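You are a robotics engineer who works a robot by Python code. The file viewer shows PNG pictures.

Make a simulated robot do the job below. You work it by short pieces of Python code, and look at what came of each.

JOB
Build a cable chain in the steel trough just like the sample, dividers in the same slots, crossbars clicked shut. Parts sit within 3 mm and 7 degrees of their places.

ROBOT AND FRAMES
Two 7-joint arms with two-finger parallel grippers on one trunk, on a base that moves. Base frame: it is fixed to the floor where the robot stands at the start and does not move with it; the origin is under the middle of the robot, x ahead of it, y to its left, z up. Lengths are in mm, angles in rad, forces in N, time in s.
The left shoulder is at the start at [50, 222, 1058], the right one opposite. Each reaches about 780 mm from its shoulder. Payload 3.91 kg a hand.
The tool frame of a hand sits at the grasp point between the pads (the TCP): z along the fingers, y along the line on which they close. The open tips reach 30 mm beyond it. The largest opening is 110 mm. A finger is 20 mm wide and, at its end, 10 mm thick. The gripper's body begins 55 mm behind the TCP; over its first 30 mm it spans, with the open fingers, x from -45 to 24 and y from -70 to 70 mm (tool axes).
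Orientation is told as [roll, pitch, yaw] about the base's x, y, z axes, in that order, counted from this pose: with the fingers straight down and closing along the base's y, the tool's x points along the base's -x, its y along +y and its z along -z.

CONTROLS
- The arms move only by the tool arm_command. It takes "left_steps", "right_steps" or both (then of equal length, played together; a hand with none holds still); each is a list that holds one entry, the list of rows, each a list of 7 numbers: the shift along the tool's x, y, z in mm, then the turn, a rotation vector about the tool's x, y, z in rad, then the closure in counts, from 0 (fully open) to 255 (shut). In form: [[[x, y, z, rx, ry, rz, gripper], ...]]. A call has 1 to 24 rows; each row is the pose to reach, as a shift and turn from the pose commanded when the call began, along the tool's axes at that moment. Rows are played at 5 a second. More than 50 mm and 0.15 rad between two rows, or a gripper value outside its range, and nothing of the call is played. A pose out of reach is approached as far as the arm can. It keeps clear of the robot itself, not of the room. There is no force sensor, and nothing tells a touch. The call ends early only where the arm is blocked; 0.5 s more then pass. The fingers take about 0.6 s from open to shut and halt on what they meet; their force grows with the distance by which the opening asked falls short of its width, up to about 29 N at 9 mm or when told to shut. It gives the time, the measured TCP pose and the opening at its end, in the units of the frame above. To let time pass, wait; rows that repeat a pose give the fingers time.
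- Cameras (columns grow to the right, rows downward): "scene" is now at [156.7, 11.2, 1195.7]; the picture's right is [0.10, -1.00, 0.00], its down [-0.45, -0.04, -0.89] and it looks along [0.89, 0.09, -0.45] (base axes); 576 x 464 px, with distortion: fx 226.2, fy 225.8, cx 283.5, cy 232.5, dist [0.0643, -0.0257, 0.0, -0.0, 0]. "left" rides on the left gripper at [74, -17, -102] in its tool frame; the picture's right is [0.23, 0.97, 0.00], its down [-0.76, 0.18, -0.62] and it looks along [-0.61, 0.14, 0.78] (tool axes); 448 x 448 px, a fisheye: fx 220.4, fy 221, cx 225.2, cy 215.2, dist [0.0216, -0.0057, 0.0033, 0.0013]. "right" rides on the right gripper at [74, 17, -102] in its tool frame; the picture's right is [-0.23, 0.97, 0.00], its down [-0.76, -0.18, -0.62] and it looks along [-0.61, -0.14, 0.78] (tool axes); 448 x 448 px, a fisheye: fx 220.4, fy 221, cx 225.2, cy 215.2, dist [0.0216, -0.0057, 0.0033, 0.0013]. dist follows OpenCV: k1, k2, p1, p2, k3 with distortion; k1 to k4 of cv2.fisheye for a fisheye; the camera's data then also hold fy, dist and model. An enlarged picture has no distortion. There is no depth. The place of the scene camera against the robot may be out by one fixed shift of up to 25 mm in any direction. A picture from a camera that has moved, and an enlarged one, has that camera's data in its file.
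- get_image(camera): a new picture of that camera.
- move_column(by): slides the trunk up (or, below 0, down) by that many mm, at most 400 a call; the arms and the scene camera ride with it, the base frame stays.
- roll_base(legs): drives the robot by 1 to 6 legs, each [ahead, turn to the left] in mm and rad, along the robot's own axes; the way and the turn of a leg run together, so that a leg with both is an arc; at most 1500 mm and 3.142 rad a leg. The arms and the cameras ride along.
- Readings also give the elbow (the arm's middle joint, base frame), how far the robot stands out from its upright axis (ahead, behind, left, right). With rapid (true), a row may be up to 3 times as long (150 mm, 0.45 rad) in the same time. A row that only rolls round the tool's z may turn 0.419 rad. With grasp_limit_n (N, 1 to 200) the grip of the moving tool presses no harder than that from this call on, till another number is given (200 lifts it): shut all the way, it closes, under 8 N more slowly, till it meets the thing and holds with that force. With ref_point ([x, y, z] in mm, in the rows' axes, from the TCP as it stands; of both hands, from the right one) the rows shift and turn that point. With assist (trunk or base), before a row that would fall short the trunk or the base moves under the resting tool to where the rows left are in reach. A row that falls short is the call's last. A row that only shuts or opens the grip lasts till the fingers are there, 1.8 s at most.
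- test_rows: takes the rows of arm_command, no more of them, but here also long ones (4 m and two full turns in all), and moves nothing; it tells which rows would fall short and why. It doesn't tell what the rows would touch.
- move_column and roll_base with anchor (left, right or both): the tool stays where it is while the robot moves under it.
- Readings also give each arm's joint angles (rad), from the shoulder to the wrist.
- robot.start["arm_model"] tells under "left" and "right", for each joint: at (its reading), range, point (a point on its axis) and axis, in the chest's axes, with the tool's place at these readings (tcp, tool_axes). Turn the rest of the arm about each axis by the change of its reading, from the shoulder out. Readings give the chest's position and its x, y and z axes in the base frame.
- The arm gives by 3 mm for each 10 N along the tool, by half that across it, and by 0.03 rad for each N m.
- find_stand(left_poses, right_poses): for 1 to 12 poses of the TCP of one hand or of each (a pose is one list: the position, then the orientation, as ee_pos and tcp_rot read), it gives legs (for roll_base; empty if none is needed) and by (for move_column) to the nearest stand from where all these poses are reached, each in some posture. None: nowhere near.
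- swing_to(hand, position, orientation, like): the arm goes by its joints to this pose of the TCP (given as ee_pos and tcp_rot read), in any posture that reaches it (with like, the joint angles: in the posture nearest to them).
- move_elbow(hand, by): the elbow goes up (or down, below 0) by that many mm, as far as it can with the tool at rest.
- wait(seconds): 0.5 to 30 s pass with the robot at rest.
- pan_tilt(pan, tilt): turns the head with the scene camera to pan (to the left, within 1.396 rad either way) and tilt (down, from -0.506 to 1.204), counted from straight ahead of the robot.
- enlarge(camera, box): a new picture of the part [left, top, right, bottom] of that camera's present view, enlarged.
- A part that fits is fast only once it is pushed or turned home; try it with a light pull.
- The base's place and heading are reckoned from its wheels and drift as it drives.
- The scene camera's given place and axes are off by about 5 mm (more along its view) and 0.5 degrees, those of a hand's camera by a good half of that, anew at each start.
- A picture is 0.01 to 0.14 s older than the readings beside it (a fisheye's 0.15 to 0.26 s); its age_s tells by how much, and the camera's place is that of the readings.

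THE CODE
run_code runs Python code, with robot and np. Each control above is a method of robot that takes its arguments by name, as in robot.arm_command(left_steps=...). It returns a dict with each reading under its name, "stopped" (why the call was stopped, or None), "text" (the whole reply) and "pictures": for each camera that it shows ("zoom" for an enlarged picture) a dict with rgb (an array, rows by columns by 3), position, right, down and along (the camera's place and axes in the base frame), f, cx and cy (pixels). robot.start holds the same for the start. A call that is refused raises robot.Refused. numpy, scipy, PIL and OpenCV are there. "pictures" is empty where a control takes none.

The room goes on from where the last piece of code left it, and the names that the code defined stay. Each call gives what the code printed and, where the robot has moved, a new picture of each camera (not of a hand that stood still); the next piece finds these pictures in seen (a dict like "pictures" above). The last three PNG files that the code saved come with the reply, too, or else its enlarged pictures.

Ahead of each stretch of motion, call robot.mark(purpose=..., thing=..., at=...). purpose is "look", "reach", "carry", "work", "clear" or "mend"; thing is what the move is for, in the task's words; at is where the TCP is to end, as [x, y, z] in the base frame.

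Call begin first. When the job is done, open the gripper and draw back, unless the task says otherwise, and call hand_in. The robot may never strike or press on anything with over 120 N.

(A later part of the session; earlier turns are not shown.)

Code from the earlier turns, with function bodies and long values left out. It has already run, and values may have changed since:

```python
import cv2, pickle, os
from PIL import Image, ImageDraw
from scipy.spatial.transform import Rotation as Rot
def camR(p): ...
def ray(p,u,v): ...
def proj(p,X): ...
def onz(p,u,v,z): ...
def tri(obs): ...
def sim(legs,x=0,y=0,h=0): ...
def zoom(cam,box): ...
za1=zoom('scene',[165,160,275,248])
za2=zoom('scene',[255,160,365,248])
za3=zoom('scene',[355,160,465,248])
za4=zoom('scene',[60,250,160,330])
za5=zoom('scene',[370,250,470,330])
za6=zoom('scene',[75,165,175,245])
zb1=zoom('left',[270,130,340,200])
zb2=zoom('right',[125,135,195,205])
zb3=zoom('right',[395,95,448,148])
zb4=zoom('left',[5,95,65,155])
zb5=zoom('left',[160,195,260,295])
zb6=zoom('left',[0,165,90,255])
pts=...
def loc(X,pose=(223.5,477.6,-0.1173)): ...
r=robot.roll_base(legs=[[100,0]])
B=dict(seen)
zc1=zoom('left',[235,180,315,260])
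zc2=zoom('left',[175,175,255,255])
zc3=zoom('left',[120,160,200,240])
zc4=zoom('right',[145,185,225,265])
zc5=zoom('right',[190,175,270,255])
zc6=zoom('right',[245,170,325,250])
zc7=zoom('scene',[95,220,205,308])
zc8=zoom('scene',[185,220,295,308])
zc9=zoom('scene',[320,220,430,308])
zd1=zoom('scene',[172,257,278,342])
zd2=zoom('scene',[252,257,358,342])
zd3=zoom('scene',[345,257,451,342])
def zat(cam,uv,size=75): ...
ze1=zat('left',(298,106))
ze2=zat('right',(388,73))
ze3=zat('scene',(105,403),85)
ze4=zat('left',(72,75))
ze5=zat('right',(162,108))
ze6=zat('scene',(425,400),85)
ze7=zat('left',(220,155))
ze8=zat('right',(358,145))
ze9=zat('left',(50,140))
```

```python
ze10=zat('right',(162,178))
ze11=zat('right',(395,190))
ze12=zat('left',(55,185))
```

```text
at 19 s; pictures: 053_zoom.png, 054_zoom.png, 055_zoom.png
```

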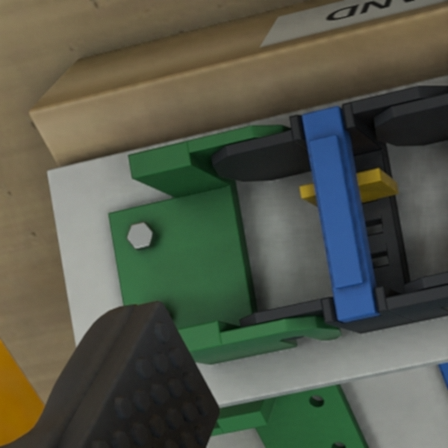

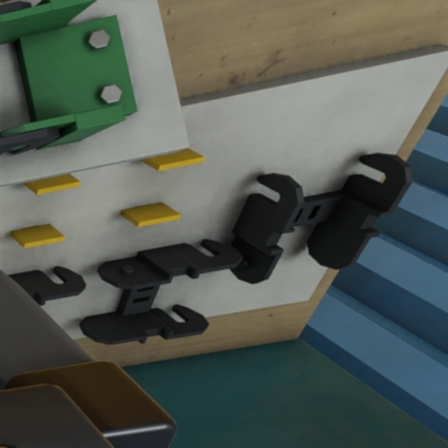

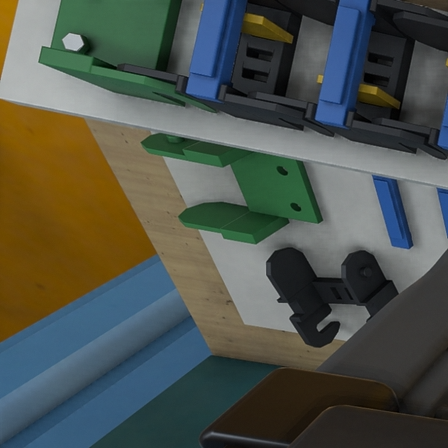

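```python
from scipy.optimize import least_squares
def tag(p,cam,st,grp): p['cam']=cam;p['st']=st;p['grp']=grp;return p
for p in (za1,za2,za3,za4,za5,za6): tag(p,'scene','A','As')
for p in (zb1,zb4,zb5,zb6): tag(p,'left','A','Al')
for p in (zb2,zb3): tag(p,'right','A','Ar')
for p in (zc1,zc2,zc3,ze1,ze4,ze7,ze9,ze12): tag(p,'left','B','Bl')
for p in (zc4,zc5,zc6,ze2,ze5,ze8,ze10,ze11): tag(p,'right','B','Br')
for p in (zc7,zc8,zc9,zd1,zd2,zd3,ze3,ze6): tag(p,'scene','B','Bs')
OBS={k:list(v) for k,v in pts.items()}
OBS['flLF']=OBS.pop('flLN')
def add(k,*o): OBS.setdefault(k,[]).extend(o)
add('boltL',(ze1,238,267),(ze3,199,225),(ze2,173,334))
add('studN',(ze1,179,212.5),(ze3,293,271),(ze2,143,326))
add('studF',(ze1,152,283),(ze3,354,157),(ze2,132,361))
add('tabLN',(ze1,268,233.5),(ze3,133,297),(ze2,185,312))
add('tabLF',(ze1,237,305),(ze3,211,172),(ze2,171,350))
add('flLF',(ze1,184,338),(ze3,311,103))
add('boltR',(ze5,223,252),(ze6,342,221),(ze4,314,336))
add('tabRN',(ze5,193,215),(ze6,399,291),(ze4,303,316))
add('tabRF',(ze5,224,292),(ze6,337,169),(ze4,314,352))
add('flRF',(ze5,280,326),(ze6,246,102))
add('sbLN',(ze7,343,238),(ze8,277,195),(zd1,72,257),(zb5,323,206),(za1,99,269))
add('sbLF',(ze7,328,327),(ze8,291,258),(zd1,84,164),(za1,110,190))
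add('spLN',(ze7,382,214),(ze8,297,168),(zd1,34,294),(zb5,359,179),(za1,62,303))
add('spLF',(ze7,357,369),(ze8,319,279),(zd1,54,132),(za1,82,166))
add('sbRN',(ze9,179,198),(ze10,139,236),(zd3,511,249))
add('sbRF',(ze9,169,242),(zd3,492,158),(za3,434,188),(ze12,72,42))
add('spRN',(ze9,166,178),(ze10,109,213),(zd3,549,286),(za3,490,301))
add('SPRN',(ze9,141,142),(ze10,48,171),(za3,565,370))
add('SPRF',(ze9,109,285),(zd3,557,62))
add('SPLF',(ze8,380,317),(zc1,93,81),(zc7,394,260),(za1,30,117))
add('SPLN',(ze8,334,114),(zb5,428,128))
add('hbH1',(zc2,104,206),(zc8,303,221))
add('hbH2',(zc2,162,229),(zc8,250,213))
add('hbC1',(zc2,93,173),(zc8,316,241))
add('hbC2',(zc2,194,214),(zc8,222,226))
add('pbH1',(zc4,180,132),(ze12,282,171))
add('pbH2',(zc4,203,181),(ze12,296,207))
add('trayBR',(zc4,148,383),(zc9,417,129),(ze12,245,324))
add('trayBL',(zc1,351,397),(zc7,183,134),(ze11,309,302))
add('tblBR',(zc4,105,444),(zc9,458,92),(ze12,213,354))
add('tblBL',(zc7,200,97),(ze11,301,338))
LEVEL=[['tabLN','tabLF','tabRN','tabRF'],['flLF','flRF'],['boltL','boltR'],['studN','studF'],['trayBR','trayBL'],['tblBR','tblBL'],['hbH1','hbH2','hbC1','hbC2']]
CAL={'left':np.zeros(6),'right':np.zeros(6),'scene':np.zeros(6),'shift':np.zeros(3)}
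ST={'B':np.zeros(3)};GRP={};PT={}
PIV=np.array([320.,467.,0])
def Rz(a): return np.array([[np.cos(a),-np.sin(a),0],[np.sin(a),np.cos(a),0],[0,0,1]])
def corr(p,cal=None,st=None,grp=None):
    cal=cal or CAL;st=st or ST;grp=GRP if grp is None else grp
    R=camR(p);c=cal[p['cam']].copy()
    U,_,Vt=np.linalg.svd(R);R=U@Vt
    if p.get('grp') in grp: c=c+grp[p['grp']]
    pos=p['position']+R@c[:3];R=R@Rot.from_rotvec(c[3:]*1e-3).as_matrix()
    if p['cam']=='scene': pos=pos+cal['shift']
    s=st.get(p['st'],np.zeros(3));Q=Rz(s[2]*1e-3)
    pos=Q@(pos-PIV)+PIV+[s[0],s[1],0];R=Q@R
    q=dict(p);q.update(position=pos,right=R[:,0],down=R[:,1],along=R[:,2]);return q
def BA(verbose=True,sig=1.3):
    names=list(OBS);sts=sorted({o[0]['st'] for v in OBS.values() for o in v}-{'B'});gs=sorted({o[0]['grp'] for v in OBS.values() for o in v})
    for k in names:
        if k not in PT: PT[k]=tri([(corr(p),u,v) for p,u,v in OBS[k]])[0]
    x0=np.concatenate([CAL['left'],CAL['right'],CAL['scene'],CAL['shift']]+[ST.get(s,np.zeros(3)) for s in sts]+[GRP.get(g,np.zeros(6)) for g in gs]+[PT[k] for k in names])
    pics={id(o[0]):o[0] for v in OBS.values() for o in v}
    def un(x):
        cal={'left':x[:6],'right':x[6:12],'scene':x[12:18],'shift':x[18:21]};i=21
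        st={'B':np.zeros(3)}
        for s in sts: st[s]=x[i:i+3];i+=3
        g={}
        for s in gs: g[s]=x[i:i+6];i+=6
        return cal,st,g,dict(zip(names,x[i:].reshape(-1,3)))
    def res(x,det=False):
        cal,st,g,P=un(x);cp={i:corr(p,cal,st,g) for i,p in pics.items()};r=[];D=[]
        for k in names:
            for p,u,v in OBS[k]:
                e=proj(cp[id(p)],P[k])[0]-[u,v];r.append(e/sig);D.append((k,p['grp'],e))
        if det: return D
        r+= [cal['left']/[2,2,3,4,4,4],cal['right']/[2,2,3,4,4,4],cal['scene']/[4,4,6,7,7,7],cal['shift']/14]
        r+= [st[s]/[6,6,6] for s in sts]+[g[s]/[.3,.3,.3,.7,.7,.7] for s in gs]
        for L in LEVEL:
            z=np.array([P[k][2] for k in L if k in P]);r.append((z-z.mean())/0.15)
        return np.concatenate(r)
    s=least_squares(res,x0,loss='soft_l1',x_scale=1.0)
    cal,st,g,P=un(s.x);CAL.update(cal);ST.update(st);GRP.update(g);PT.update(P)
    if verbose:
        sd=np.sqrt(np.diag(np.linalg.inv(s.jac.T@s.jac)))
        print('cost',s.cost,CAL,ST);print('sd',sd[:21])
        print('grp',GRP)
        for k,gn,e in res(s.x,True):
            if np.hypot(*e)>2.5: print('res',k,gn,e)
BA()
PB=(320.8,467.5,-0.1178)
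for k in PT: print(k,loc(PT[k],PB))
```

```text
cost 24.399633627160274 {'left': array([-0.55, -0.2 ,  1.49, -0.68,  2.26, -0.77]), 'right': array([ 0.63,  0.  , -1.67,  0.55,  0.96,  0.98]), 'scene': array([ 0.85, -0.02, -0.96, -0.63,  9.02, -0.15]), 'shift': array([ -5.94, -13.34,   3.01])} {'B': array([0., 0., 0.]), 'A': array([-1.14,  0.22, -0.61])}
sd [1.64 1.54 2.52 2.83 2.59 2.51 1.66 1.53 2.52 2.79 2.63 2.53 4.07 3.86 5.7  3.03 3.07 1.91 5.55 4.45 4.85]
grp {'Al': array([ 0.07,  0.1 ,  0.23, -0.41,  0.44,  0.14]), 'Ar': array([-0.16, -0.01, -0.1 ,  0.09, -0.26, -0.08]), 'As': array([-0.01,  0.03, -0.06, -0.1 , -0.05, -0.19]), 'Bl': array([-0.09, -0.1 , -0.21,  0.38, -0.35, -0.16]), 'Br': array([ 0.18,  0.01,  0.08, -0.08,  0.3 ,  0.11]), 'Bs': array([ 0.01, -0.03,  0.06,  0.09,  0.1 ,  0.19])}
boltL [357.57 339.44 870.62]
studN [339.8  291.29 878.83]
studF [375.63 291.45 878.82]
tabLN [337.99 350.24 865.57]
tabLF [377.14 350.77 865.58]
boltR [ 359.84 -306.75  870.59]
tabRN [ 340.4  -317.05  865.58]
tabRF [ 379.31 -317.16  865.58]
flRF [ 402.67 -293.38  867.77]
flLF [400.67 327.39 867.75]
sbLN [492.65 189.84 972.61]
sbLF [520.47 190.13 995.68]
spLN [483.9  204.28 961.45]
spLF [ 533.55  205.47 1000.98]
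sbRN [ 494.87 -361.7   972.19]
sbRF [ 521.9  -360.87  996.16]
spRN [ 485.73 -375.51  961.21]
SPRN [ 469.9  -405.77  937.55]
SPRF [ 561.34 -405.7  1013.88]
SPLF [ 557.78  234.02 1014.58]
SPLN [467.16 233.22 938.62]
hbH1 [746.53 109.11 883.51]
hbH2 [755.39 144.41 883.5 ]
hbC1 [725.4   98.99 883.51]
hbC2 [740.98 160.08 883.51]
pbH1 [ 656.92 -360.16  882.13]
pbH2 [ 693.8  -360.34  881.71]
trayBR [ 861.67 -465.15  874.22]
trayBL [858.94 540.23 874.21]
tblBR [ 929.49 -529.85  862.76]
tblBL [925.35 568.74 862.77]
at 19 s; pictures: none, as the robot has not moved
```

```python
# trough frame
ey=(PT['boltL']-PT['boltR']);ey[2]=0;ey/=np.linalg.norm(ey);ez=np.array([0,0,1.]);ex=np.cross(ey,ez)
print('yaw',np.arctan2(ex[1],ex[0]))
TO=(PT['studN']+PT['studF'])/2;TO[2]=PT['flLF'][2];TR=np.stack([ex,ey,ez],1)
def T(X): return (np.array(X)-TO)@TR
for k in PT: print(k,T(PT[k]))
# sample frame
sy=(PT['SPLF']+PT['SPLN']-PT['SPRF']-PT['SPRN']);sy/=np.linalg.norm(sy)
sx=(PT['SPLF']-PT['SPLN']+PT['SPRF']-PT['SPRN']);sx-=sy*(sx@sy);sx/=np.linalg.norm(sx);sz=np.cross(sx,sy)
SR=np.stack([sx,sy,sz],1);SO=(PT['sbLN']+PT['sbLF'])/2;SO-=sz*((SO-PT['SPLF'])@sz)
def S(X): return (np.array(X)-SO)@SR
print(np.degrees(np.arcsin(sx[2])))
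for k in PT:
    if k[0] in 'sS' and k[:4]!='stud': print(k,S(PT[k]))
def t3(*o): 
    X,e=tri([(corr(p),u,v) for p,u,v in o]);return X,e
def ps(n,*o):
    X,e=t3(*o);print(n,S(X),e)
ps('brk top NL outer',(zd1,77,323),(ze7,327,141),(ze8,272,131),(za1,104,291))
ps('brk top NL inner',(zd1,80,295),(ze7,323,166),(ze8,275,148),(za1,108,271))
ps('brk top FL outer',(zd1,104,95),(za1,130,100),(ze7,288,360))
ps('brk top N step outer',(zd1,149,322),(ze7,261,125),(ze8,219,143),(za1,172,291))
ps('bar1 N left',(zd1,281,321),(ze7,127,94),(za1,304,292),(ze8,121,169))
ps('bar1 N right',(zd1,326,321),(ze7,82,84),(za1,347,292),(ze8,88,176))
ps('bar1 F left',(zd1,297,95),(za1,318,101),(ze7,88,314))
ps('rib1 N left',(zd1,290,286),(za1,309,261),(ze7,113,119))
ps('rib1 N right',(zd1,319,286),(za1,338,261),(ze7,83,114))
ps('rib1 F left',(zd1,300,125),(za1,321,124),(ze7,83,283))
ps('rib1 F right',(zd1,328,125),(za1,349,124),(ze7,53,278))
ps('div1 top FL',(zd1,275,163),(za1,296,167),(ze7,121,277))
ps('div1 top NL',(zd1,274,176),(za1,295,177),(ze7,123,263))
```

```text
yaw -0.11428232016942197
boltL [ 0.02 48.07  2.87]
studN [-17.91  -0.02  11.09]
studF [17.91  0.02 11.07]
tabLN [-19.52  58.94  -2.17]
tabLF [19.64 59.33 -2.17]
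boltR [   0.02 -598.12    2.85]
tabRN [ -19.46 -608.36   -2.16]
tabRF [  19.46 -608.61   -2.16]
flRF [  42.9  -584.91    0.02]
flLF [43.09 35.87  0.  ]
sbLN [ 134.58 -102.    104.86]
sbLF [ 162.4  -101.81  127.94]
spLN [125.88 -87.54  93.71]
spLF [175.53 -86.52 133.23]
sbRN [ 134.86 -653.55  104.44]
sbRF [ 161.89 -652.82  128.41]
spRN [ 125.67 -667.33   93.46]
SPRN [ 109.73 -697.53   69.8 ]
SPRF [ 201.18 -697.78  146.13]
SPLF [199.86 -58.05 146.84]
SPLN [109.25 -58.53  70.87]
hbH1 [ 388.17 -183.62   15.76]
hbH2 [ 397.16 -148.36   15.76]
hbC1 [ 367.   -193.67   15.76]
hbC2 [ 382.8  -132.64   15.76]
pbH1 [ 296.92 -652.58   14.38]
pbH2 [ 333.79 -652.89   13.96]
trayBR [ 501.29 -758.29    6.47]
trayBL [502.1  247.1    6.47]
tblBR [ 568.89 -823.23   -4.99]
tblBL [568.61 275.37  -4.98]
39.912787102841065
sbLN [-18.07  -0.09   9.78]
sbLF [18.07  0.09  9.63]
spLN [-31.9   14.37   6.78]
spLF [31.54 15.38  5.23]
sbRN [ -18.23 -551.64   10.36]
sbRF [  17.88 -550.91   11.4 ]
spRN [ -32.32 -565.42    7.86]
SPRN [ -59.74 -595.63    0.  ]
SPRF [  59.38 -595.9    -0.12]
SPLF [58.94 43.83  0.  ]
SPLN [-59.31  43.37  -0.12]
brk top NL outer [-41.88 -17.71  41.99] [0.3, 0.4, 0.4, 0.3]
brk top NL inner [-32.79 -17.4   40.94] [0.5, 0.4, 0.7, 0.3]
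brk top FL outer [ 41.21 -17.59  42.3 ] [0.1, 0.2, 0.2]
brk top N step outer [-41.96 -43.35  42.02] [0.6, 0.8, 0.5, 0.4]
bar1 N left [-41.73 -92.35  41.33] [0.3, 0.2, 0.7, 0.6]
bar1 N right [ -41.86 -108.81   41.24] [0.3, 0.3, 0.5, 0.3]
bar1 F left [ 40.27 -92.44  43.29] [0.6, 0.3, 0.8]
rib1 N left [-30.24 -95.27  44.91] [0.5, 0.4, 0.2]
rib1 N right [ -30.03 -105.96   44.14] [0.2, 0.3, 0.1]
rib1 F left [ 29.23 -95.13  44.21] [0.2, 0.2, 0.4]
rib1 F right [  29.46 -105.88   43.62] [0.4, 0.1, 0.4]
div1 top FL [ 18.56 -82.27  26.83] [2.1, 1.0, 1.6]
div1 top NL [ 13.49 -82.48  27.73] [2.1, 1.0, 1.6]
at 19 s; pictures: none, as the robot has not moved
```

```python
def rect(p,O,ax,ay,xr,yr,s=8,grid=10,gamma=0.6,name=None,cor=True):
    # image columns along ax, rows along -ay
    q=corr(p) if cor else p
    xs=np.arange(xr[0],xr[1],1/s);ys=np.arange(yr[1],yr[0],-1/s)
    XX,YY=np.meshgrid(xs,ys);P=np.array(O)+XX[...,None]*np.array(ax)+YY[...,None]*np.array(ay)
    uv=proj(q,P.reshape(-1,3)).reshape(XX.shape+(2,)).astype(np.float32)
    im=cv2.remap(p['rgb'],uv[...,0],uv[...,1],cv2.INTER_CUBIC)
    im=(255*(im/255.)**gamma).astype(np.uint8)
    if grid:
        ov=im.copy()
        for x in np.arange(np.ceil(xr[0]/grid)*grid,xr[1],grid):
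            c=int(round((x-xr[0])*s));cv2.line(ov,(c,0),(c,im.shape[0]),(255,0,0),1)
        for y in np.arange(np.ceil(yr[0]/grid)*grid,yr[1],grid):
            c=int(round((yr[1]-y)*s));cv2.line(ov,(0,c),(im.shape[1],c),(255,0,0),1)
        im=cv2.addWeighted(im,.7,ov,.3,0)
        for x in np.arange(np.ceil(xr[0]/grid)*grid,xr[1],grid):
            cv2.putText(im,'%g'%x,(int((x-xr[0])*s)+2,12),0,.4,(255,255,0),1)
        for y in np.arange(np.ceil(yr[0]/grid)*grid,yr[1],grid):
            cv2.putText(im,'%g'%y,(2,int((yr[1]-y)*s)-2),0,.4,(255,255,0),1)
    if name: Image.fromarray(im).save(name)
    return im
rect(zd2,SO+sz*42,-sy,sx,(165,330),(-50,50),s=7,name='a.png')
rect(zd1,SO+sz*42,-sy,sx,(-20,150),(-50,50),s=7,name='b.png')
rect(zd3,SO+sz*42,-sy,sx,(400,570),(-50,50),s=7,name='c.png');
```

```text
at 19 s; pictures: a.png, b.png, c.png
```

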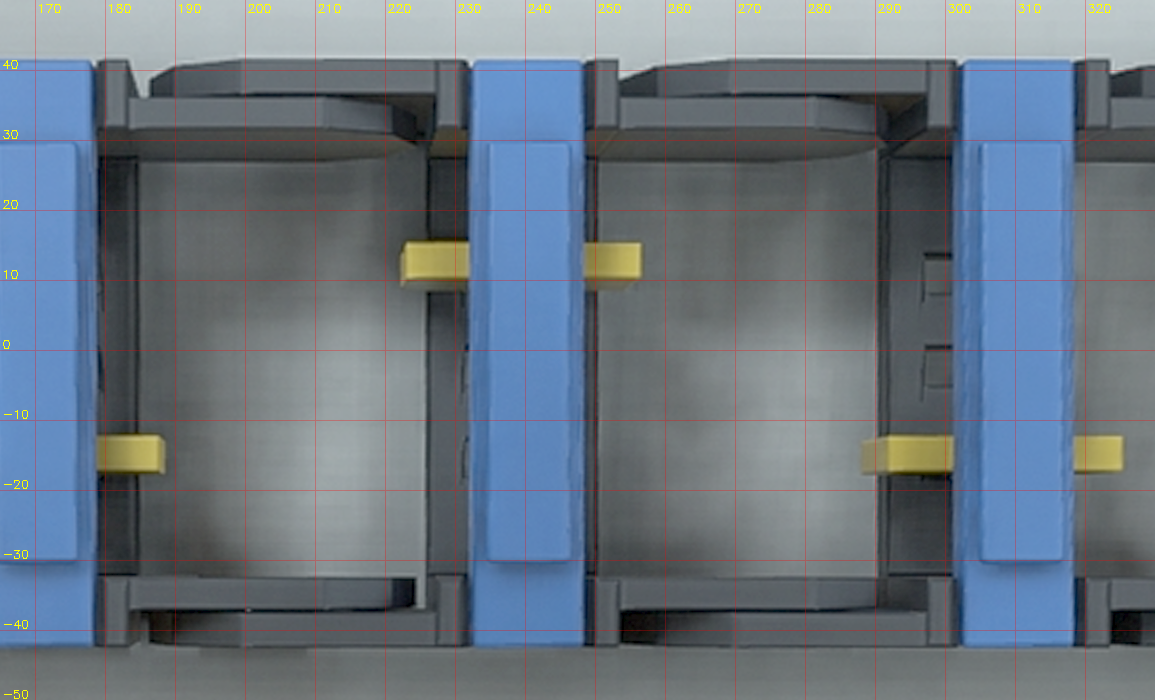

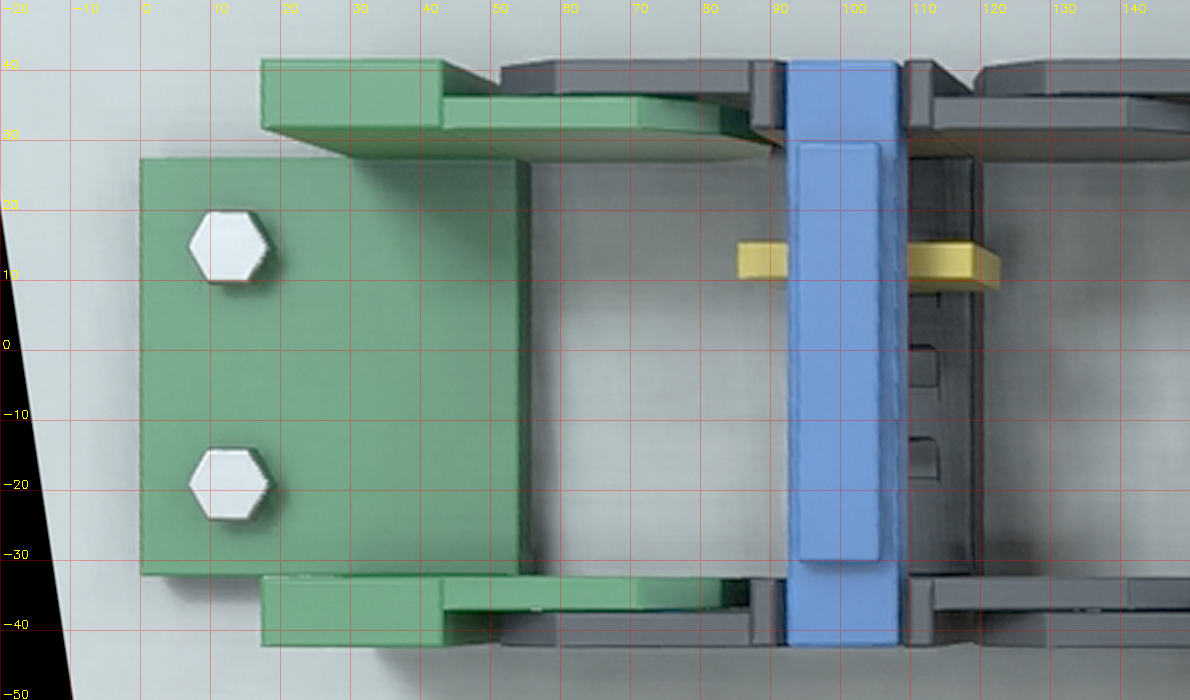

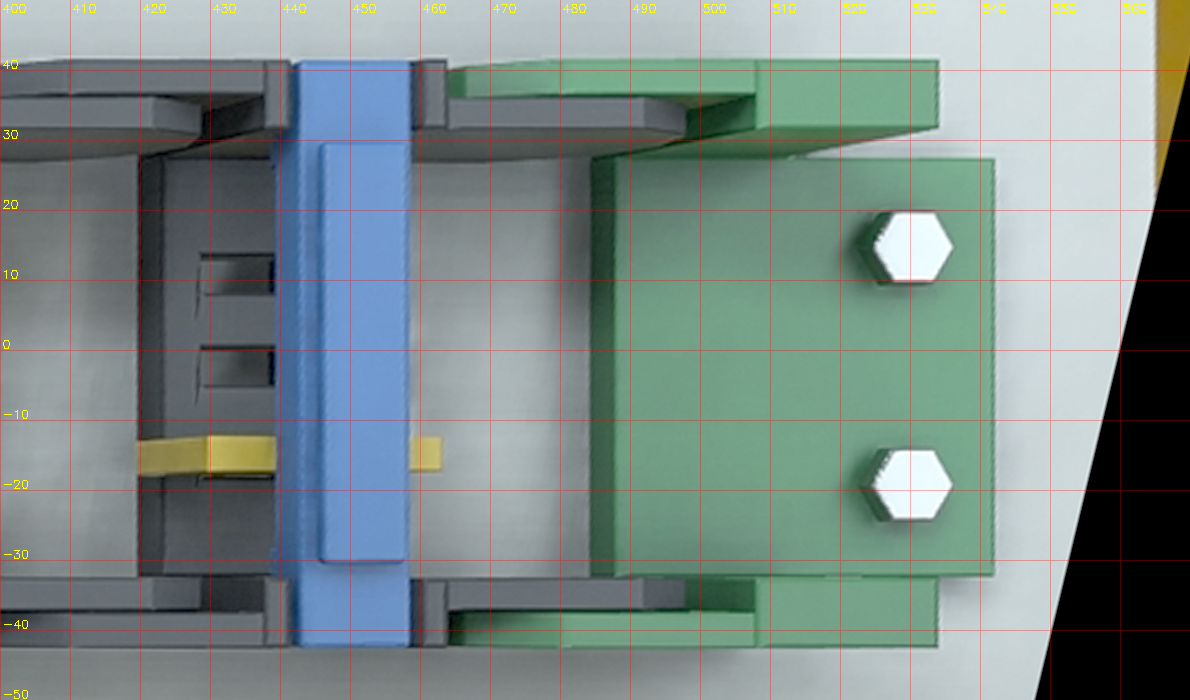

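```python
a=rect(za1,SO-sx*42,-sy,sz,(0,160),(-10,55),s=7,gamma=.5)
b=rect(za2,SO-sx*42,-sy,sz,(200,360),(-10,55),s=7,gamma=.5)
Image.fromarray(np.vstack([a,b])).save('a.png')
def pt_(n,*o):
    X,e=t3(*o);print(n,T(X),e);return T(X)
pt_('L5 pin',(zc7,419,199),(zc1,121,269),(ze11,127,271))
pt_('L4 pin',(zc8,164,197),(zc2,249,262))
pt_('L2 pin',(zc9,79,194),(zc5,251,289))
pt_('div a top near-left',(zc7,293,318),(zc1,228,135))
pt_('div a top far-right',(zc7,359,311),(zc1,171,134))
pt_('div a bottom near-left',(zc7,305,349),(zc1,222,112))
pt_('div b top',(zc7,337,247),(zc1,192,215))
```

```text
L5 pin [402.19  37.06  25.45] [0.9, 1.4, 0.7]
L4 pin [401.39 -94.53  26.  ] [1.1, 1.1]
L2 pin [ 402.62 -488.63   24.83] [0.4, 0.4]
div a top near-left [287.09  61.15  30.98] [0.0, 0.0]
div a top far-right [296.8   30.62  26.62] [0.4, 0.4]
div a bottom near-left [288.02  62.42   6.37] [0.4, 0.4]
div b top [346.3   62.07  32.28] [0.6, 0.6]
at 19 s; pictures: a.png
```

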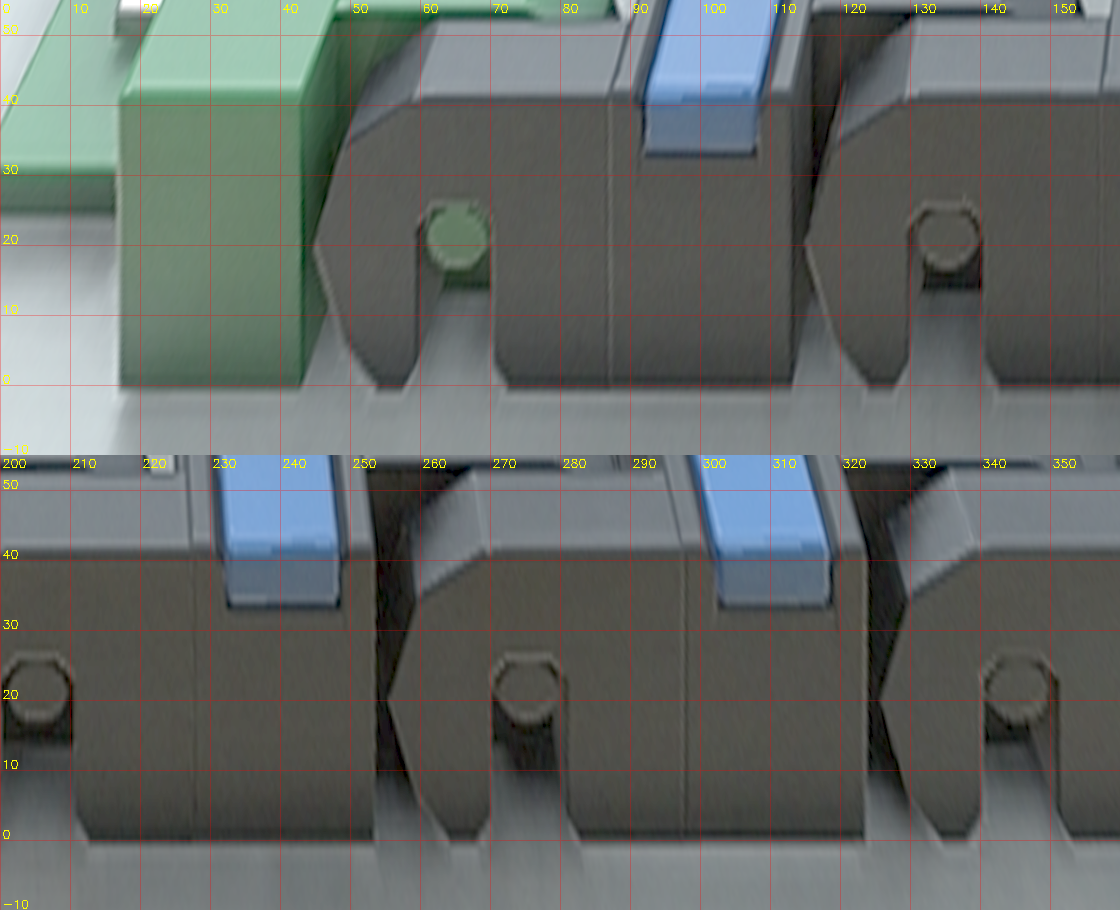

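```python
def W(x): return TO+TR@np.array(x,float)
YAW=np.arctan2(ex[1],ex[0])
R0=np.diag([-1.,1,-1])
def rpy2R(r): return Rot.from_euler('xyz',r).as_matrix()@R0
def R2rpy(R): return Rot.from_matrix(R@R0).as_euler('xyz')
def pose(x,yaw=0,pitch=0,roll=0): return list(W(x))+list(R2rpy(TR@rpy2R([roll,pitch,yaw])))
def fs(**k):
    try:
        r=robot.find_stand(**k)
    except robot.Refused as e: print('refused',e);return
    if r.get('legs') is not None:
        x,y,h=sim(r['legs'],320.8,467.5,-0.117);print(r['text'].replace('\n',' | '),'-> T',T([x,y,0])[:2],h-YAW)
    else: print(r['text'])
print('robot in T',T([320.8,467.5,0]))
fs(right_poses=[pose([444,-454,35],np.pi/2)])
fs(right_poses=[pose([444,-454,35],0)])
fs(right_poses=[pose([444,-454,35],0,-0.5)])
fs(left_poses=[pose([444,-60,35],0)])
fs(left_poses=[pose([444,-60,35],0,-0.5)])
fs(right_poses=[pose([315,-680,35],0)])
fs(right_poses=[pose([444,-454,35],0),pose([444,-322,35],0),pose([0,-300,35],0)])
```

```text
robot in T [-358.74 -290.11 -867.75]
legs: [[0.0, -1.107], [167.7, 0.0], [0.0, 2.677]] | by: -100.0 -> T [-284.12 -440.3 ] 1.5672823201694221
legs: [[0.0, -1.107], [167.7, 0.0], [0.0, 2.677]] | by: -100.0 -> T [-284.12 -440.3 ] 1.5672823201694221
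legs: [[75.0, 0.0], [0.0, 0.524]] | by: -100.0 -> T [-283.74 -290.31] 0.521282320169422
legs: [[0.0, 1.25], [237.2, 0.0], [0.0, -2.82]] | by: -100.0 -> T [-283.33  -65.22] -1.572717679830578
legs: [[0.0, 0.785], [106.1, 0.0], [0.0, -1.309]] | by: -100.0 -> T [-283.48 -215.32] -0.5267176798305779
legs: [[0.0, -0.785], [106.1, 0.0], [0.0, 1.309]] | by: -100.0 -> T [-283.89 -365.31] 0.5212823201694219
legs: [[0.0, -0.785], [106.1, 0.0], [0.0, 1.833]] | by: -300.0 -> T [-283.89 -365.31] 1.045282320169422
at 19 s; pictures: scene
```

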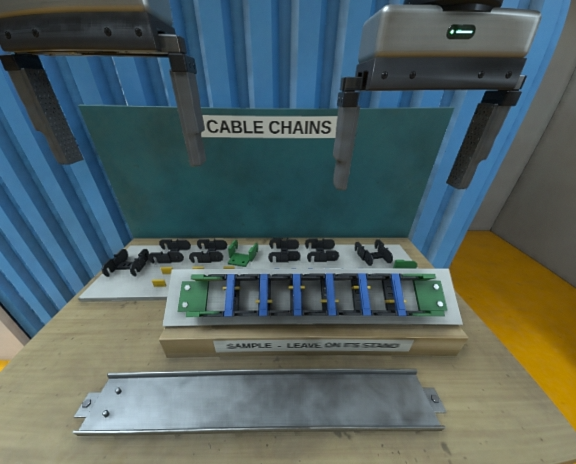

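```python
zg=tag(zoom('scene',[320,0,576,225]),'scene','B','Bs')
zh=tag(zoom('scene',[0,0,230,190]),'scene','B','Bs')
last=r
Rr=rpy2R(last['right_tcp_rot']);pr=np.array(last['right_ee_pos'])
Rl=rpy2R(last['left_tcp_rot']);pl=np.array(last['left_ee_pos'])
rect(zg,pr+Rr[:,0]*24,-Rr[:,1],-Rr[:,2],(-110,110),(-40,130),s=4,name='a.png')
rect(zg,pr+Rr[:,0]*10,-Rr[:,1],-Rr[:,2],(-110,110),(-40,130),s=4,name='b.png');
```

```text
at 19 s; pictures: a.png, b.png
```

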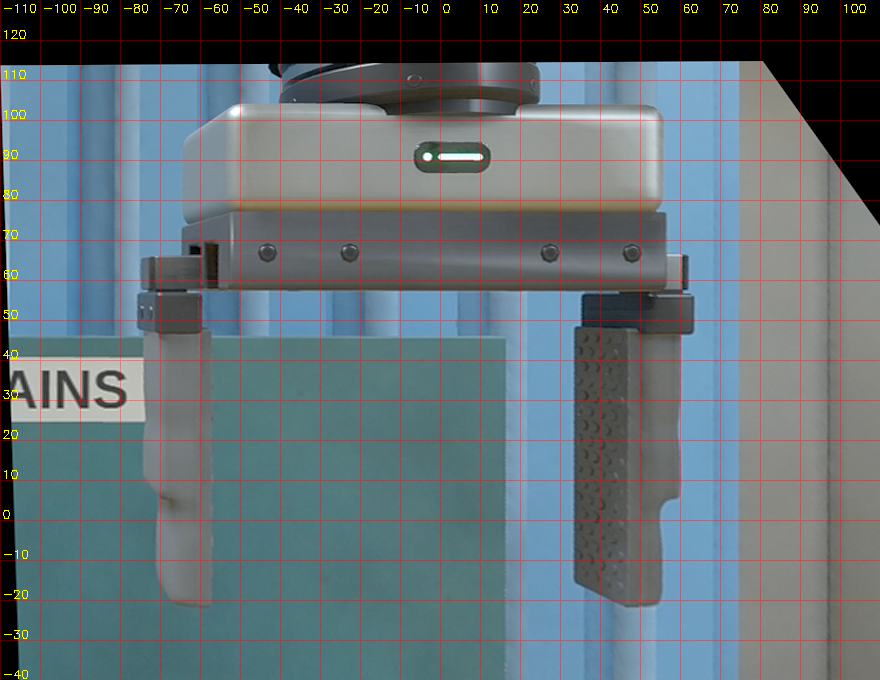

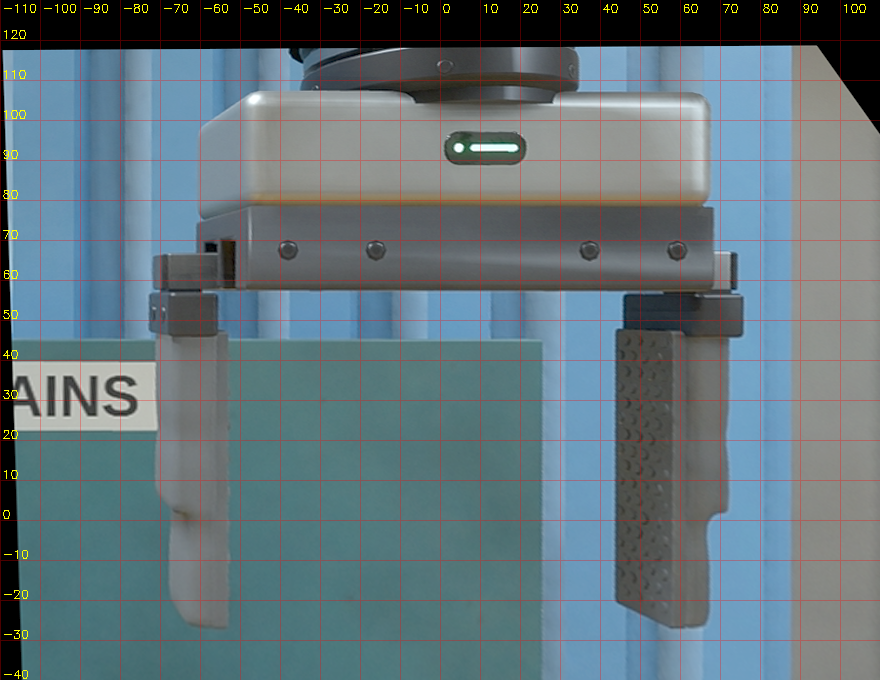

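```python
import time
AM=robot.start['arm_model']
def fk(h,q,full=False):
    m=AM[h];R=np.eye(3);t=np.zeros(3);P=[];Ax=[]
    for i in range(7):
        p=np.array(m['point'][i]);a=np.array(m['axis'][i]);a=a/np.linalg.norm(a)
        P.append(R@p+t);Ax.append(R@a)
        Q=Rot.from_rotvec(a*(q[i]-m['at'][i])).as_matrix()
        t=t+R@(p-Q@p);R=R@Q
    pos=R@np.array(m['tcp'])+t;Rt=R@np.array(m['tool_axes']).T
    return (pos,Rt,np.array(P),np.array(Ax)) if full else (pos,Rt)
def ik(h,pos,R,q0,it=60):
    q=np.array(q0,float);rg=np.array(AM[h]['range'])
    for i in range(it):
        p,Rt,P,Ax=fk(h,q,True)
        e=np.r_[(pos-p)/300,Rot.from_matrix(R@Rt.T).as_rotvec()]
        if np.linalg.norm(e)<2e-4: break
        J=np.vstack([np.cross(Ax,p-P).T/300,Ax.T])
        free=np.ones(7)
        for k in range(3):
            Jf=J*free;dq=Jf.T@np.linalg.solve(Jf@Jf.T+2e-3*np.eye(6),e*min(1,.3/np.linalg.norm(e)))
            bad=((q+dq<rg[:,0]+.03)|(q+dq>rg[:,1]-.03))&(free>0)
            if not bad.any():break
            free[bad]=0
        q=np.clip(q+dq,rg[:,0]+.03,rg[:,1]-.03)
    return q,np.linalg.norm(e)*300
for h in ('left','right'):
    for q4 in (0.035,0.3,0.6,2.0,2.5):
        q=np.array(AM[h]['at']);q[3]=q4;P=fk(h,q,True)[2];print(h,q4,np.linalg.norm(P[5]-P[1]),end='; ')
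    print()
pt_('wall top NL',(ze1,265,171),(ze3,123,379),(zb1,318,163),(za4,55,351))
pt_('wall top FL',(ze1,186,350),(ze3,304,75),(za4,262,131))
pt_('wall top NR',(ze5,201,147),(ze6,395,374),(zb2,143,133),(za5,439,335))
print('div row near');
for n,p,uv in [('a',zc1,(199,136)),('b',zc1,(165,208)),('c',zc2,(378,127)),('d',zc2,(349,207)),('e',zc2,(199,94)),('f',zc2,(180,176))]:
    print(n,T(onz(corr(p),*uv,TO[2]+31)))
for n,p,uv in [('1',zc5,(97,238)),('2',zc5,(190,220)),('3',zc5,(285,202)),('4',zc5,(382,184)),('4',zc6,(70,214)),('5',zc6,(163,197)),('6',zc6,(257,179)),('6',zc3,(233,213)),('5',zc3,(141,196))]:
    print(n,T(onz(corr(p),*uv,TO[2]+13)))
```

```text
left 0.035 586.2740682154232; left 0.3 585.0573700110892; left 0.6 571.3142217046633; left 2.0 350.12975645568355; left 2.5 222.75391550674846; 
right 0.035 586.1954852350616; right 0.3 584.9970699931737; right 0.6 571.2758907088573; right 2.0 350.19724147539876; right 2.5 222.8540672886019; 
wall top NL [-46.27  36.37  11.39] [0.2, 0.9, 0.7, 0.4]
wall top FL [47.09 36.01 12.29] [0.8, 0.2, 0.5]
wall top NR [ -46.7  -585.4    11.27] [0.2, 0.5, 0.2, 0.2]
div row near
a [291.44  45.29  31.  ]
b [346.13  44.48  31.  ]
c [290.6  -49.17  31.  ]
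d [346.03 -50.2   31.  ]
e [ 291.64 -145.52   31.  ]
f [ 346.04 -145.92   31.  ]
1 [ 355.14 -567.14   13.  ]
2 [ 354.72 -512.8    13.  ]
3 [ 354.57 -458.64   13.  ]
4 [ 354.67 -404.65   13.  ]
4 [ 353.73 -405.09   13.  ]
5 [ 354.04 -350.41   13.  ]
6 [ 353.75 -296.38   13.  ]
6 [ 355.83 -296.83   13.  ]
5 [ 355.79 -350.7    13.  ]
at 19 s; pictures: none, as the robot has not moved
```

```python
src=r'''
import numpy as np, cv2
from scipy.spatial import ConvexHull
from scipy.ndimage import map_coordinates, gaussian_filter
class Model:
    def __init__(s): s.E=[];s.H=[];s._S=None
    def hull(s,V):
        h=ConvexHull(np.array(V,float));eq=np.unique(np.round(h.equations,6),axis=0);s.H.append(eq)
    def edge(s,a,b): s.E.append((np.array(a,float),np.array(b,float)))
    def prismx(s,x0,x1,outline,pieces=None,closed=True,cross=True):
        n=len(outline)
        for i in range(n if closed else n-1):
            a=outline[i];b=outline[(i+1)%n]
            for x in (x0,x1): s.edge((x,*a),(x,*b))
        if cross:
            for a in (outline if closed else outline[1:-1]): s.edge((x0,*a),(x1,*a))
        for pc in (pieces or [outline]): s.hull([(x,*a) for x in (x0,x1) for a in pc])
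    def box(s,x0,x1,y0,y1,z0,z1,edges=True):
        o=[(y0,z0),(y1,z0),(y1,z1),(y0,z1)]
        if edges: s.prismx(x0,x1,o)
        else: s.hull([(x,*a) for x in (x0,x1) for a in o])
    def circz(s,x,y,z,r,n=12,a0=0):
        P=[(x+r*np.cos(a0+2*np.pi*i/n),y+r*np.sin(a0+2*np.pi*i/n),z) for i in range(n)]
        for i in range(n): s.edge(P[i],P[(i+1)%n])
    def rectz(s,x0,x1,y0,y1,z):
        P=[(x0,y0,z),(x1,y0,z),(x1,y1,z),(x0,y1,z)]
        for i in range(4): s.edge(P[i],P[(i+1)%4])
    def samples(s,step=1.5):
        if s._S is None or s._S[0]!=step:
            P=[];D=[];I=[]
            for k,(a,b) in enumerate(s.E):
                L=np.linalg.norm(b-a)
                if L<1e-6: continue
                n=max(1,int(L/step));t=(np.arange(n)+.5)/n
                P.append(a+t[:,None]*(b-a));D.append(np.tile((b-a)/L,(n,1)));I+= [k]*n
            s._S=(step,np.vstack(P),np.vstack(D),np.array(I))
        return s._S[1:]
def occluded(C,P,items,eps=0.12):
    occ=np.zeros(len(P),bool)
    for m,R,t in items:
        c=(C-t)@R;p=(P-t)@R;d=p-c
        for eq in m.H:
            n=eq[:,:3];num=-(n@c+eq[:,3]+eps);den=d@n.T
            with np.errstate(divide='ignore',invalid='ignore'): tt=num/den
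            t0=np.where(den<0,tt,-np.inf).max(1);t1=np.where(den>0,tt,np.inf).min(1)
            occ|=(np.maximum(t0,0)<np.minimum(t1,1))
    return occ
def hookplate(m,sg,y0):
    o=[(y0,42),(41.3,42),(50.6,35.5),(55.5,21),(50.6,6.5),(46.3,0),(42.5,0),(40.3,2.5),(40.3,23.2),(38,26.3),(32,26.3),(29.7,23.2),(29.7,2.5),(27.5,0),(y0,0)]
    pcs=[[(y0,0),(27.5,0),(29.7,2.5),(29.7,42),(y0,42)],[(29.6,26.3),(40.4,26.3),(40.4,42),(29.6,42)],[(40.3,42),(41.3,42),(50.6,35.5),(55.5,21),(50.6,6.5),(46.3,0),(42.5,0),(40.3,2.5)]]
    m.prismx(sg*37.3,sg*42,o,pcs,closed=False)
def pinplate(m,sg,y0):
    o=[(-y0,42),(-41.3,42),(-50.6,35.5),(-55.5,21),(-50.6,6.5),(-41.3,0),(-y0,0)]
    m.prismx(sg*32,sg*36.7,o,closed=False)
    c=[(-35+5*np.cos(a),21+5*np.sin(a)) for a in np.arange(10)*np.pi/5]
    for i in range(10): m.edge((sg*41.5,*c[i]),(sg*41.5,*c[(i+1)%10]))
    m.hull([(x,*a) for x in (sg*36.7,sg*41.5) for a in c])
FB=10.
def make_link():
    m=Model()
    for sg in (1,-1):
        hookplate(m,sg,13);pinplate(m,sg,13)
        for x in (32,42):
            o=[(-13,42),(-8.4,42),(-8.4,34),(8.4,34),(8.4,42),(13,42)]
            for i in range(5): m.edge((sg*x,*o[i]),(sg*x,*o[i+1]))
            m.edge((sg*x,-13,0),(sg*x,13,0))
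        for y,z in [(-8.4,42),(-8.4,34),(8.4,34),(8.4,42)]: m.edge((sg*32,y,z),(sg*42,y,z))
        m.edge((sg*32,13,42),(sg*37.3,13,42));m.edge((sg*36.7,-13,42),(sg*42,-13,42))
        m.edge((sg*32,13,0),(sg*32,13,42));m.edge((sg*42,-13,0),(sg*42,-13,42));m.edge((sg*36.7,-13,0),(sg*42,-13,0))
        m.box(sg*32,sg*42,-13,13,0,34,False);m.box(sg*32,sg*42,-13,-8.4,33,42,False);m.box(sg*32,sg*42,8.4,13,33,42,False)
    m.box(-32,32,-13,13,0,FB,False)
    for y in (-13,13):
        for z in (0,FB): m.edge((-32,y,z),(32,y,z))
    for x in (-14,0,14): m.rectz(x-3,x+3,-7,7,FB)
    return m
PBT=8.
def make_bracket(hook):
    # origin: centre of the side blocks; pins (y=-35) or hooks (y=+35)
    m=Model();d=-1 if hook else 1
    for sg in (1,-1):
        (hookplate if hook else pinplate)(m,sg,13)
        m.box(sg*32,sg*42,-13,13,0,42,False)
        for x in (32,42):
            m.edge((sg*x,-13,42),(sg*x,13,42));m.edge((sg*x,d*13,0),(sg*x,d*13,42))
        m.edge((sg*42,-13,0),(sg*42,13,0));m.edge((sg*32,d*13,42),(sg*42,d*13,42));m.edge((sg*32,d*13,0),(sg*42,d*13,0))
        if hook: m.edge((sg*32,13,42),(sg*37.3,13,42));m.edge((sg*32,13,0),(sg*32,13,42))
        else: m.edge((sg*36.7,-13,42),(sg*42,-13,42));m.edge((sg*42,-13,0),(sg*42,-13,42))
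        m.circz(sg*18,d*30.3,PBT,4.6)
    m.box(-32,32,min(-d*13,d*45),max(-d*13,d*45),0,PBT)
    return m
def make_div():
    m=Model();m.box(-2.5,2.5,-17.5,17.5,0,22);return m
def make_bar():
    m=Model();m.box(-42,42,-8,8,0,8);m.box(-30,30,-5.6,5.6,8,10.3);return m
def make_trough():
    m=Model()
    for sg in (1,-1):
        m.edge((sg*43,36,0),(sg*43,-585,0));m.edge((sg*46.7,36,11.5),(sg*46.7,-585,11.5))
        m.box(sg*43,sg*46,-585,36,-3,11.3,False)
    for y,y2 in ((36,59),(-585,-608.5)):
        m.edge((-43,y,0),(43,y,0));m.edge((-19.5,y2,-2.2),(19.5,y2,-2.2))
        for sg in (1,-1): m.edge((sg*19.5,y,-2.2),(sg*19.5,y2,-2.2))
    m.box(-43,43,-585,36,-3,0,False)
    return m
def make_hand(gap):
    m=Model();g=gap/2
    for sg in (1,-1):
        m.box(-11,11,sg*g,sg*(g+12),-5,31,False);m.box(-12,12,sg*g,sg*(g+18),-57,0,False)
    m.box(-46,26,-58,58,-105,-53,False)
    return m
'''
open('mdl.py','w').write(src);exec(src)
LINK=make_link();PINB=make_bracket(False);HOOKB=make_bracket(True);DIV=make_div();BAR=make_bar();TROUGH=make_trough()
def camT(p):
    q=corr(p);R=TR.T@camR(q);q.update(position=T(q['position']),right=R[:,0],down=R[:,1],along=R[:,2]);return q
def P6(v):
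    v=np.array(v,float);return Rz(v[3])@Rot.from_rotvec([v[4],v[5],0]).as_matrix(),v[:3]
def item(m,v): return (m,)+P6(v)
def overlay(p,items,others=(),s=2,gamma=.55,name=None,q=None,col=(255,0,0),crop=None):
    q=q or camT(p);im=(255*(p['rgb']/255.)**gamma).astype(np.uint8);im=cv2.resize(im,None,fx=s,fy=s,interpolation=cv2.INTER_CUBIC)
    for m,R,t in items:
        P,D,I=m.samples();X=P@R.T+t;v=~occluded(q['position'],X,list(items)+list(others))&((X-q['position'])@q['along']>10)
        uv=(proj(q,X[v])+.5)*s-.5
        for u in uv:
            if 0<=u[0]<im.shape[1] and 0<=u[1]<im.shape[0]: cv2.circle(im,(int(round(u[0]*8)),int(round(u[1]*8))),7,col,-1,cv2.LINE_AA,3)
    if name: Image.fromarray(im).save(name)
    return im
def prep(p):
    if 'g' not in p:
        g=np.sqrt(p['rgb'].astype(np.float32)/255.+.01)*255;p['g']=[gaussian_filter(g[...,c],.8) for c in range(3)]
    return p['g']
def match(p,q,X,D,rng,thr=1.5):
    g=prep(p);H,Wd=g[0].shape
    uv=proj(q,X);tv=proj(q,X+D*.2)-uv;L=np.linalg.norm(tv,axis=1);n=np.stack([-tv[:,1],tv[:,0]],1)/np.maximum(L,1e-9)[:,None]
    ok=(uv[:,0]>4)&(uv[:,0]<Wd-5)&(uv[:,1]>4)&(uv[:,1]<H-5)&((X-q['position'])@q['along']>10)
    k=np.arange(-rng-1,rng+1.01,.5);tn=tv/np.maximum(L,1e-9)[:,None];G=0
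    pr=0
    for off in (-1.5,0,1.5):
        S_=uv[:,None,:]+k[None,:,None]*n[:,None,:]+off*tn[:,None,:]
        pr=pr+np.stack([map_coordinates(c,[S_[...,1],S_[...,0]],order=1,mode='nearest') for c in g],-1)/3
    G=np.linalg.norm(pr[:,2:]-pr[:,:-2],axis=-1)/np.sqrt(3);kk=k[1:-1]
    pk=np.zeros_like(G,bool);pk[:,1:-1]=(G[:,1:-1]>=G[:,:-2])&(G[:,1:-1]>G[:,2:])
    sc=np.where(pk&(G>thr),np.sqrt(G)*np.exp(-.5*(kk/(rng*.7))**2),0);j=np.clip(sc.argmax(1),1,len(kk)-2);i=np.arange(len(j))
    ok&=sc.max(1)>0
    a,b,c=G[i,j-1],G[i,j],G[i,j+1];dd=kk[j]+.25*(a-c)/np.minimum(a-2*b+c,-1e-6)
    return ok,uv+np.clip(dd,-rng-1,rng+1)[:,None]*n,n,np.minimum(b/8,1)**.5
def fit(m,v0,pics,free=(0,1,3),others=(),ranges=(10,7,5,3,2,2),prior=None,cams=None,verbose=True,name=''):
    v=np.array(v0,float);free=list(free);cams=cams or [camT(p) for p in pics];P,D,I=m.samples();v00=v.copy()
    for rng in ranges:
        R,t=P6(v);X=P@R.T+t;M=[]
        for p,q in zip(pics,cams):
            vis=~occluded(q['position'],X,[(m,R,t)]+list(others)+list(p.get('occ',[])))
            if not vis.any(): continue
            ok,uv,n,w=match(p,q,X[vis],D[vis]@R.T,rng)
            if ok.any(): M.append((q,P[vis][ok],uv[ok],n[ok],w[ok]))
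        def res(x):
            u=v.copy();u[free]=x;R,t=P6(u)
            r=[((proj(q,Pm@R.T+t)-uv)*n).sum(1)*w for q,Pm,uv,n,w in M]
            if prior is not None: r.append((x-v00[free])/np.array(prior)[free])
            return np.concatenate(r)
        s=least_squares(res,v[free],loss='cauchy',f_scale=max(.6,rng/4),x_scale=np.array([1,1,1,.02,.02,.02])[free]);v[free]=s.x
    if verbose: print(name,'fit',v[:3],np.round(np.degrees(v[3:]),2),'n',len(s.fun),'med',round(np.median(np.abs(s.fun)),2))
    return v
ZT=5.
PART={'L5':[444,72,ZT,0,0,0],'L4':[444,-60,ZT,0,0,0],'L2':[444,-454,ZT,0,0,0],'L3':[444,-322,ZT,0,0,0]}
PART['L5']=fit(LINK,PART['L5'],[zc7,zc1,ze11],free=(0,1,2,3),name='L5')
PART['L4']=fit(LINK,PART['L4'],[zc8,zc2],free=(0,1,2,3),name='L4')
PART['L3']=fit(LINK,PART['L3'],[zc3,zc6],free=(0,1,2,3),name='L3')
PART['L2']=fit(LINK,PART['L2'],[zc5,zc9],free=(0,1,2,3),name='L2')
its=[item(LINK,PART[k]) for k in PART]
overlay(zc7,its,name='a.png');overlay(zc2,its,name='b.png');overlay(zc6,its,name='c.png');
```

```text
L5 fit [436.27  69.16   8.48] [-0.06  0.    0.  ] n 2561 med 0.52
L4 fit [436.57 -60.97   8.39] [-0.07  0.    0.  ] n 1722 med 0.42
L3 fit [ 437.16 -321.88    7.38] [0.1 0.  0. ] n 1752 med 0.45
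L2 fit [ 437.76 -451.88    7.04] [0.09 0.   0.  ] n 1318 med 0.43
at 19 s; pictures: a.png, b.png, c.png
```

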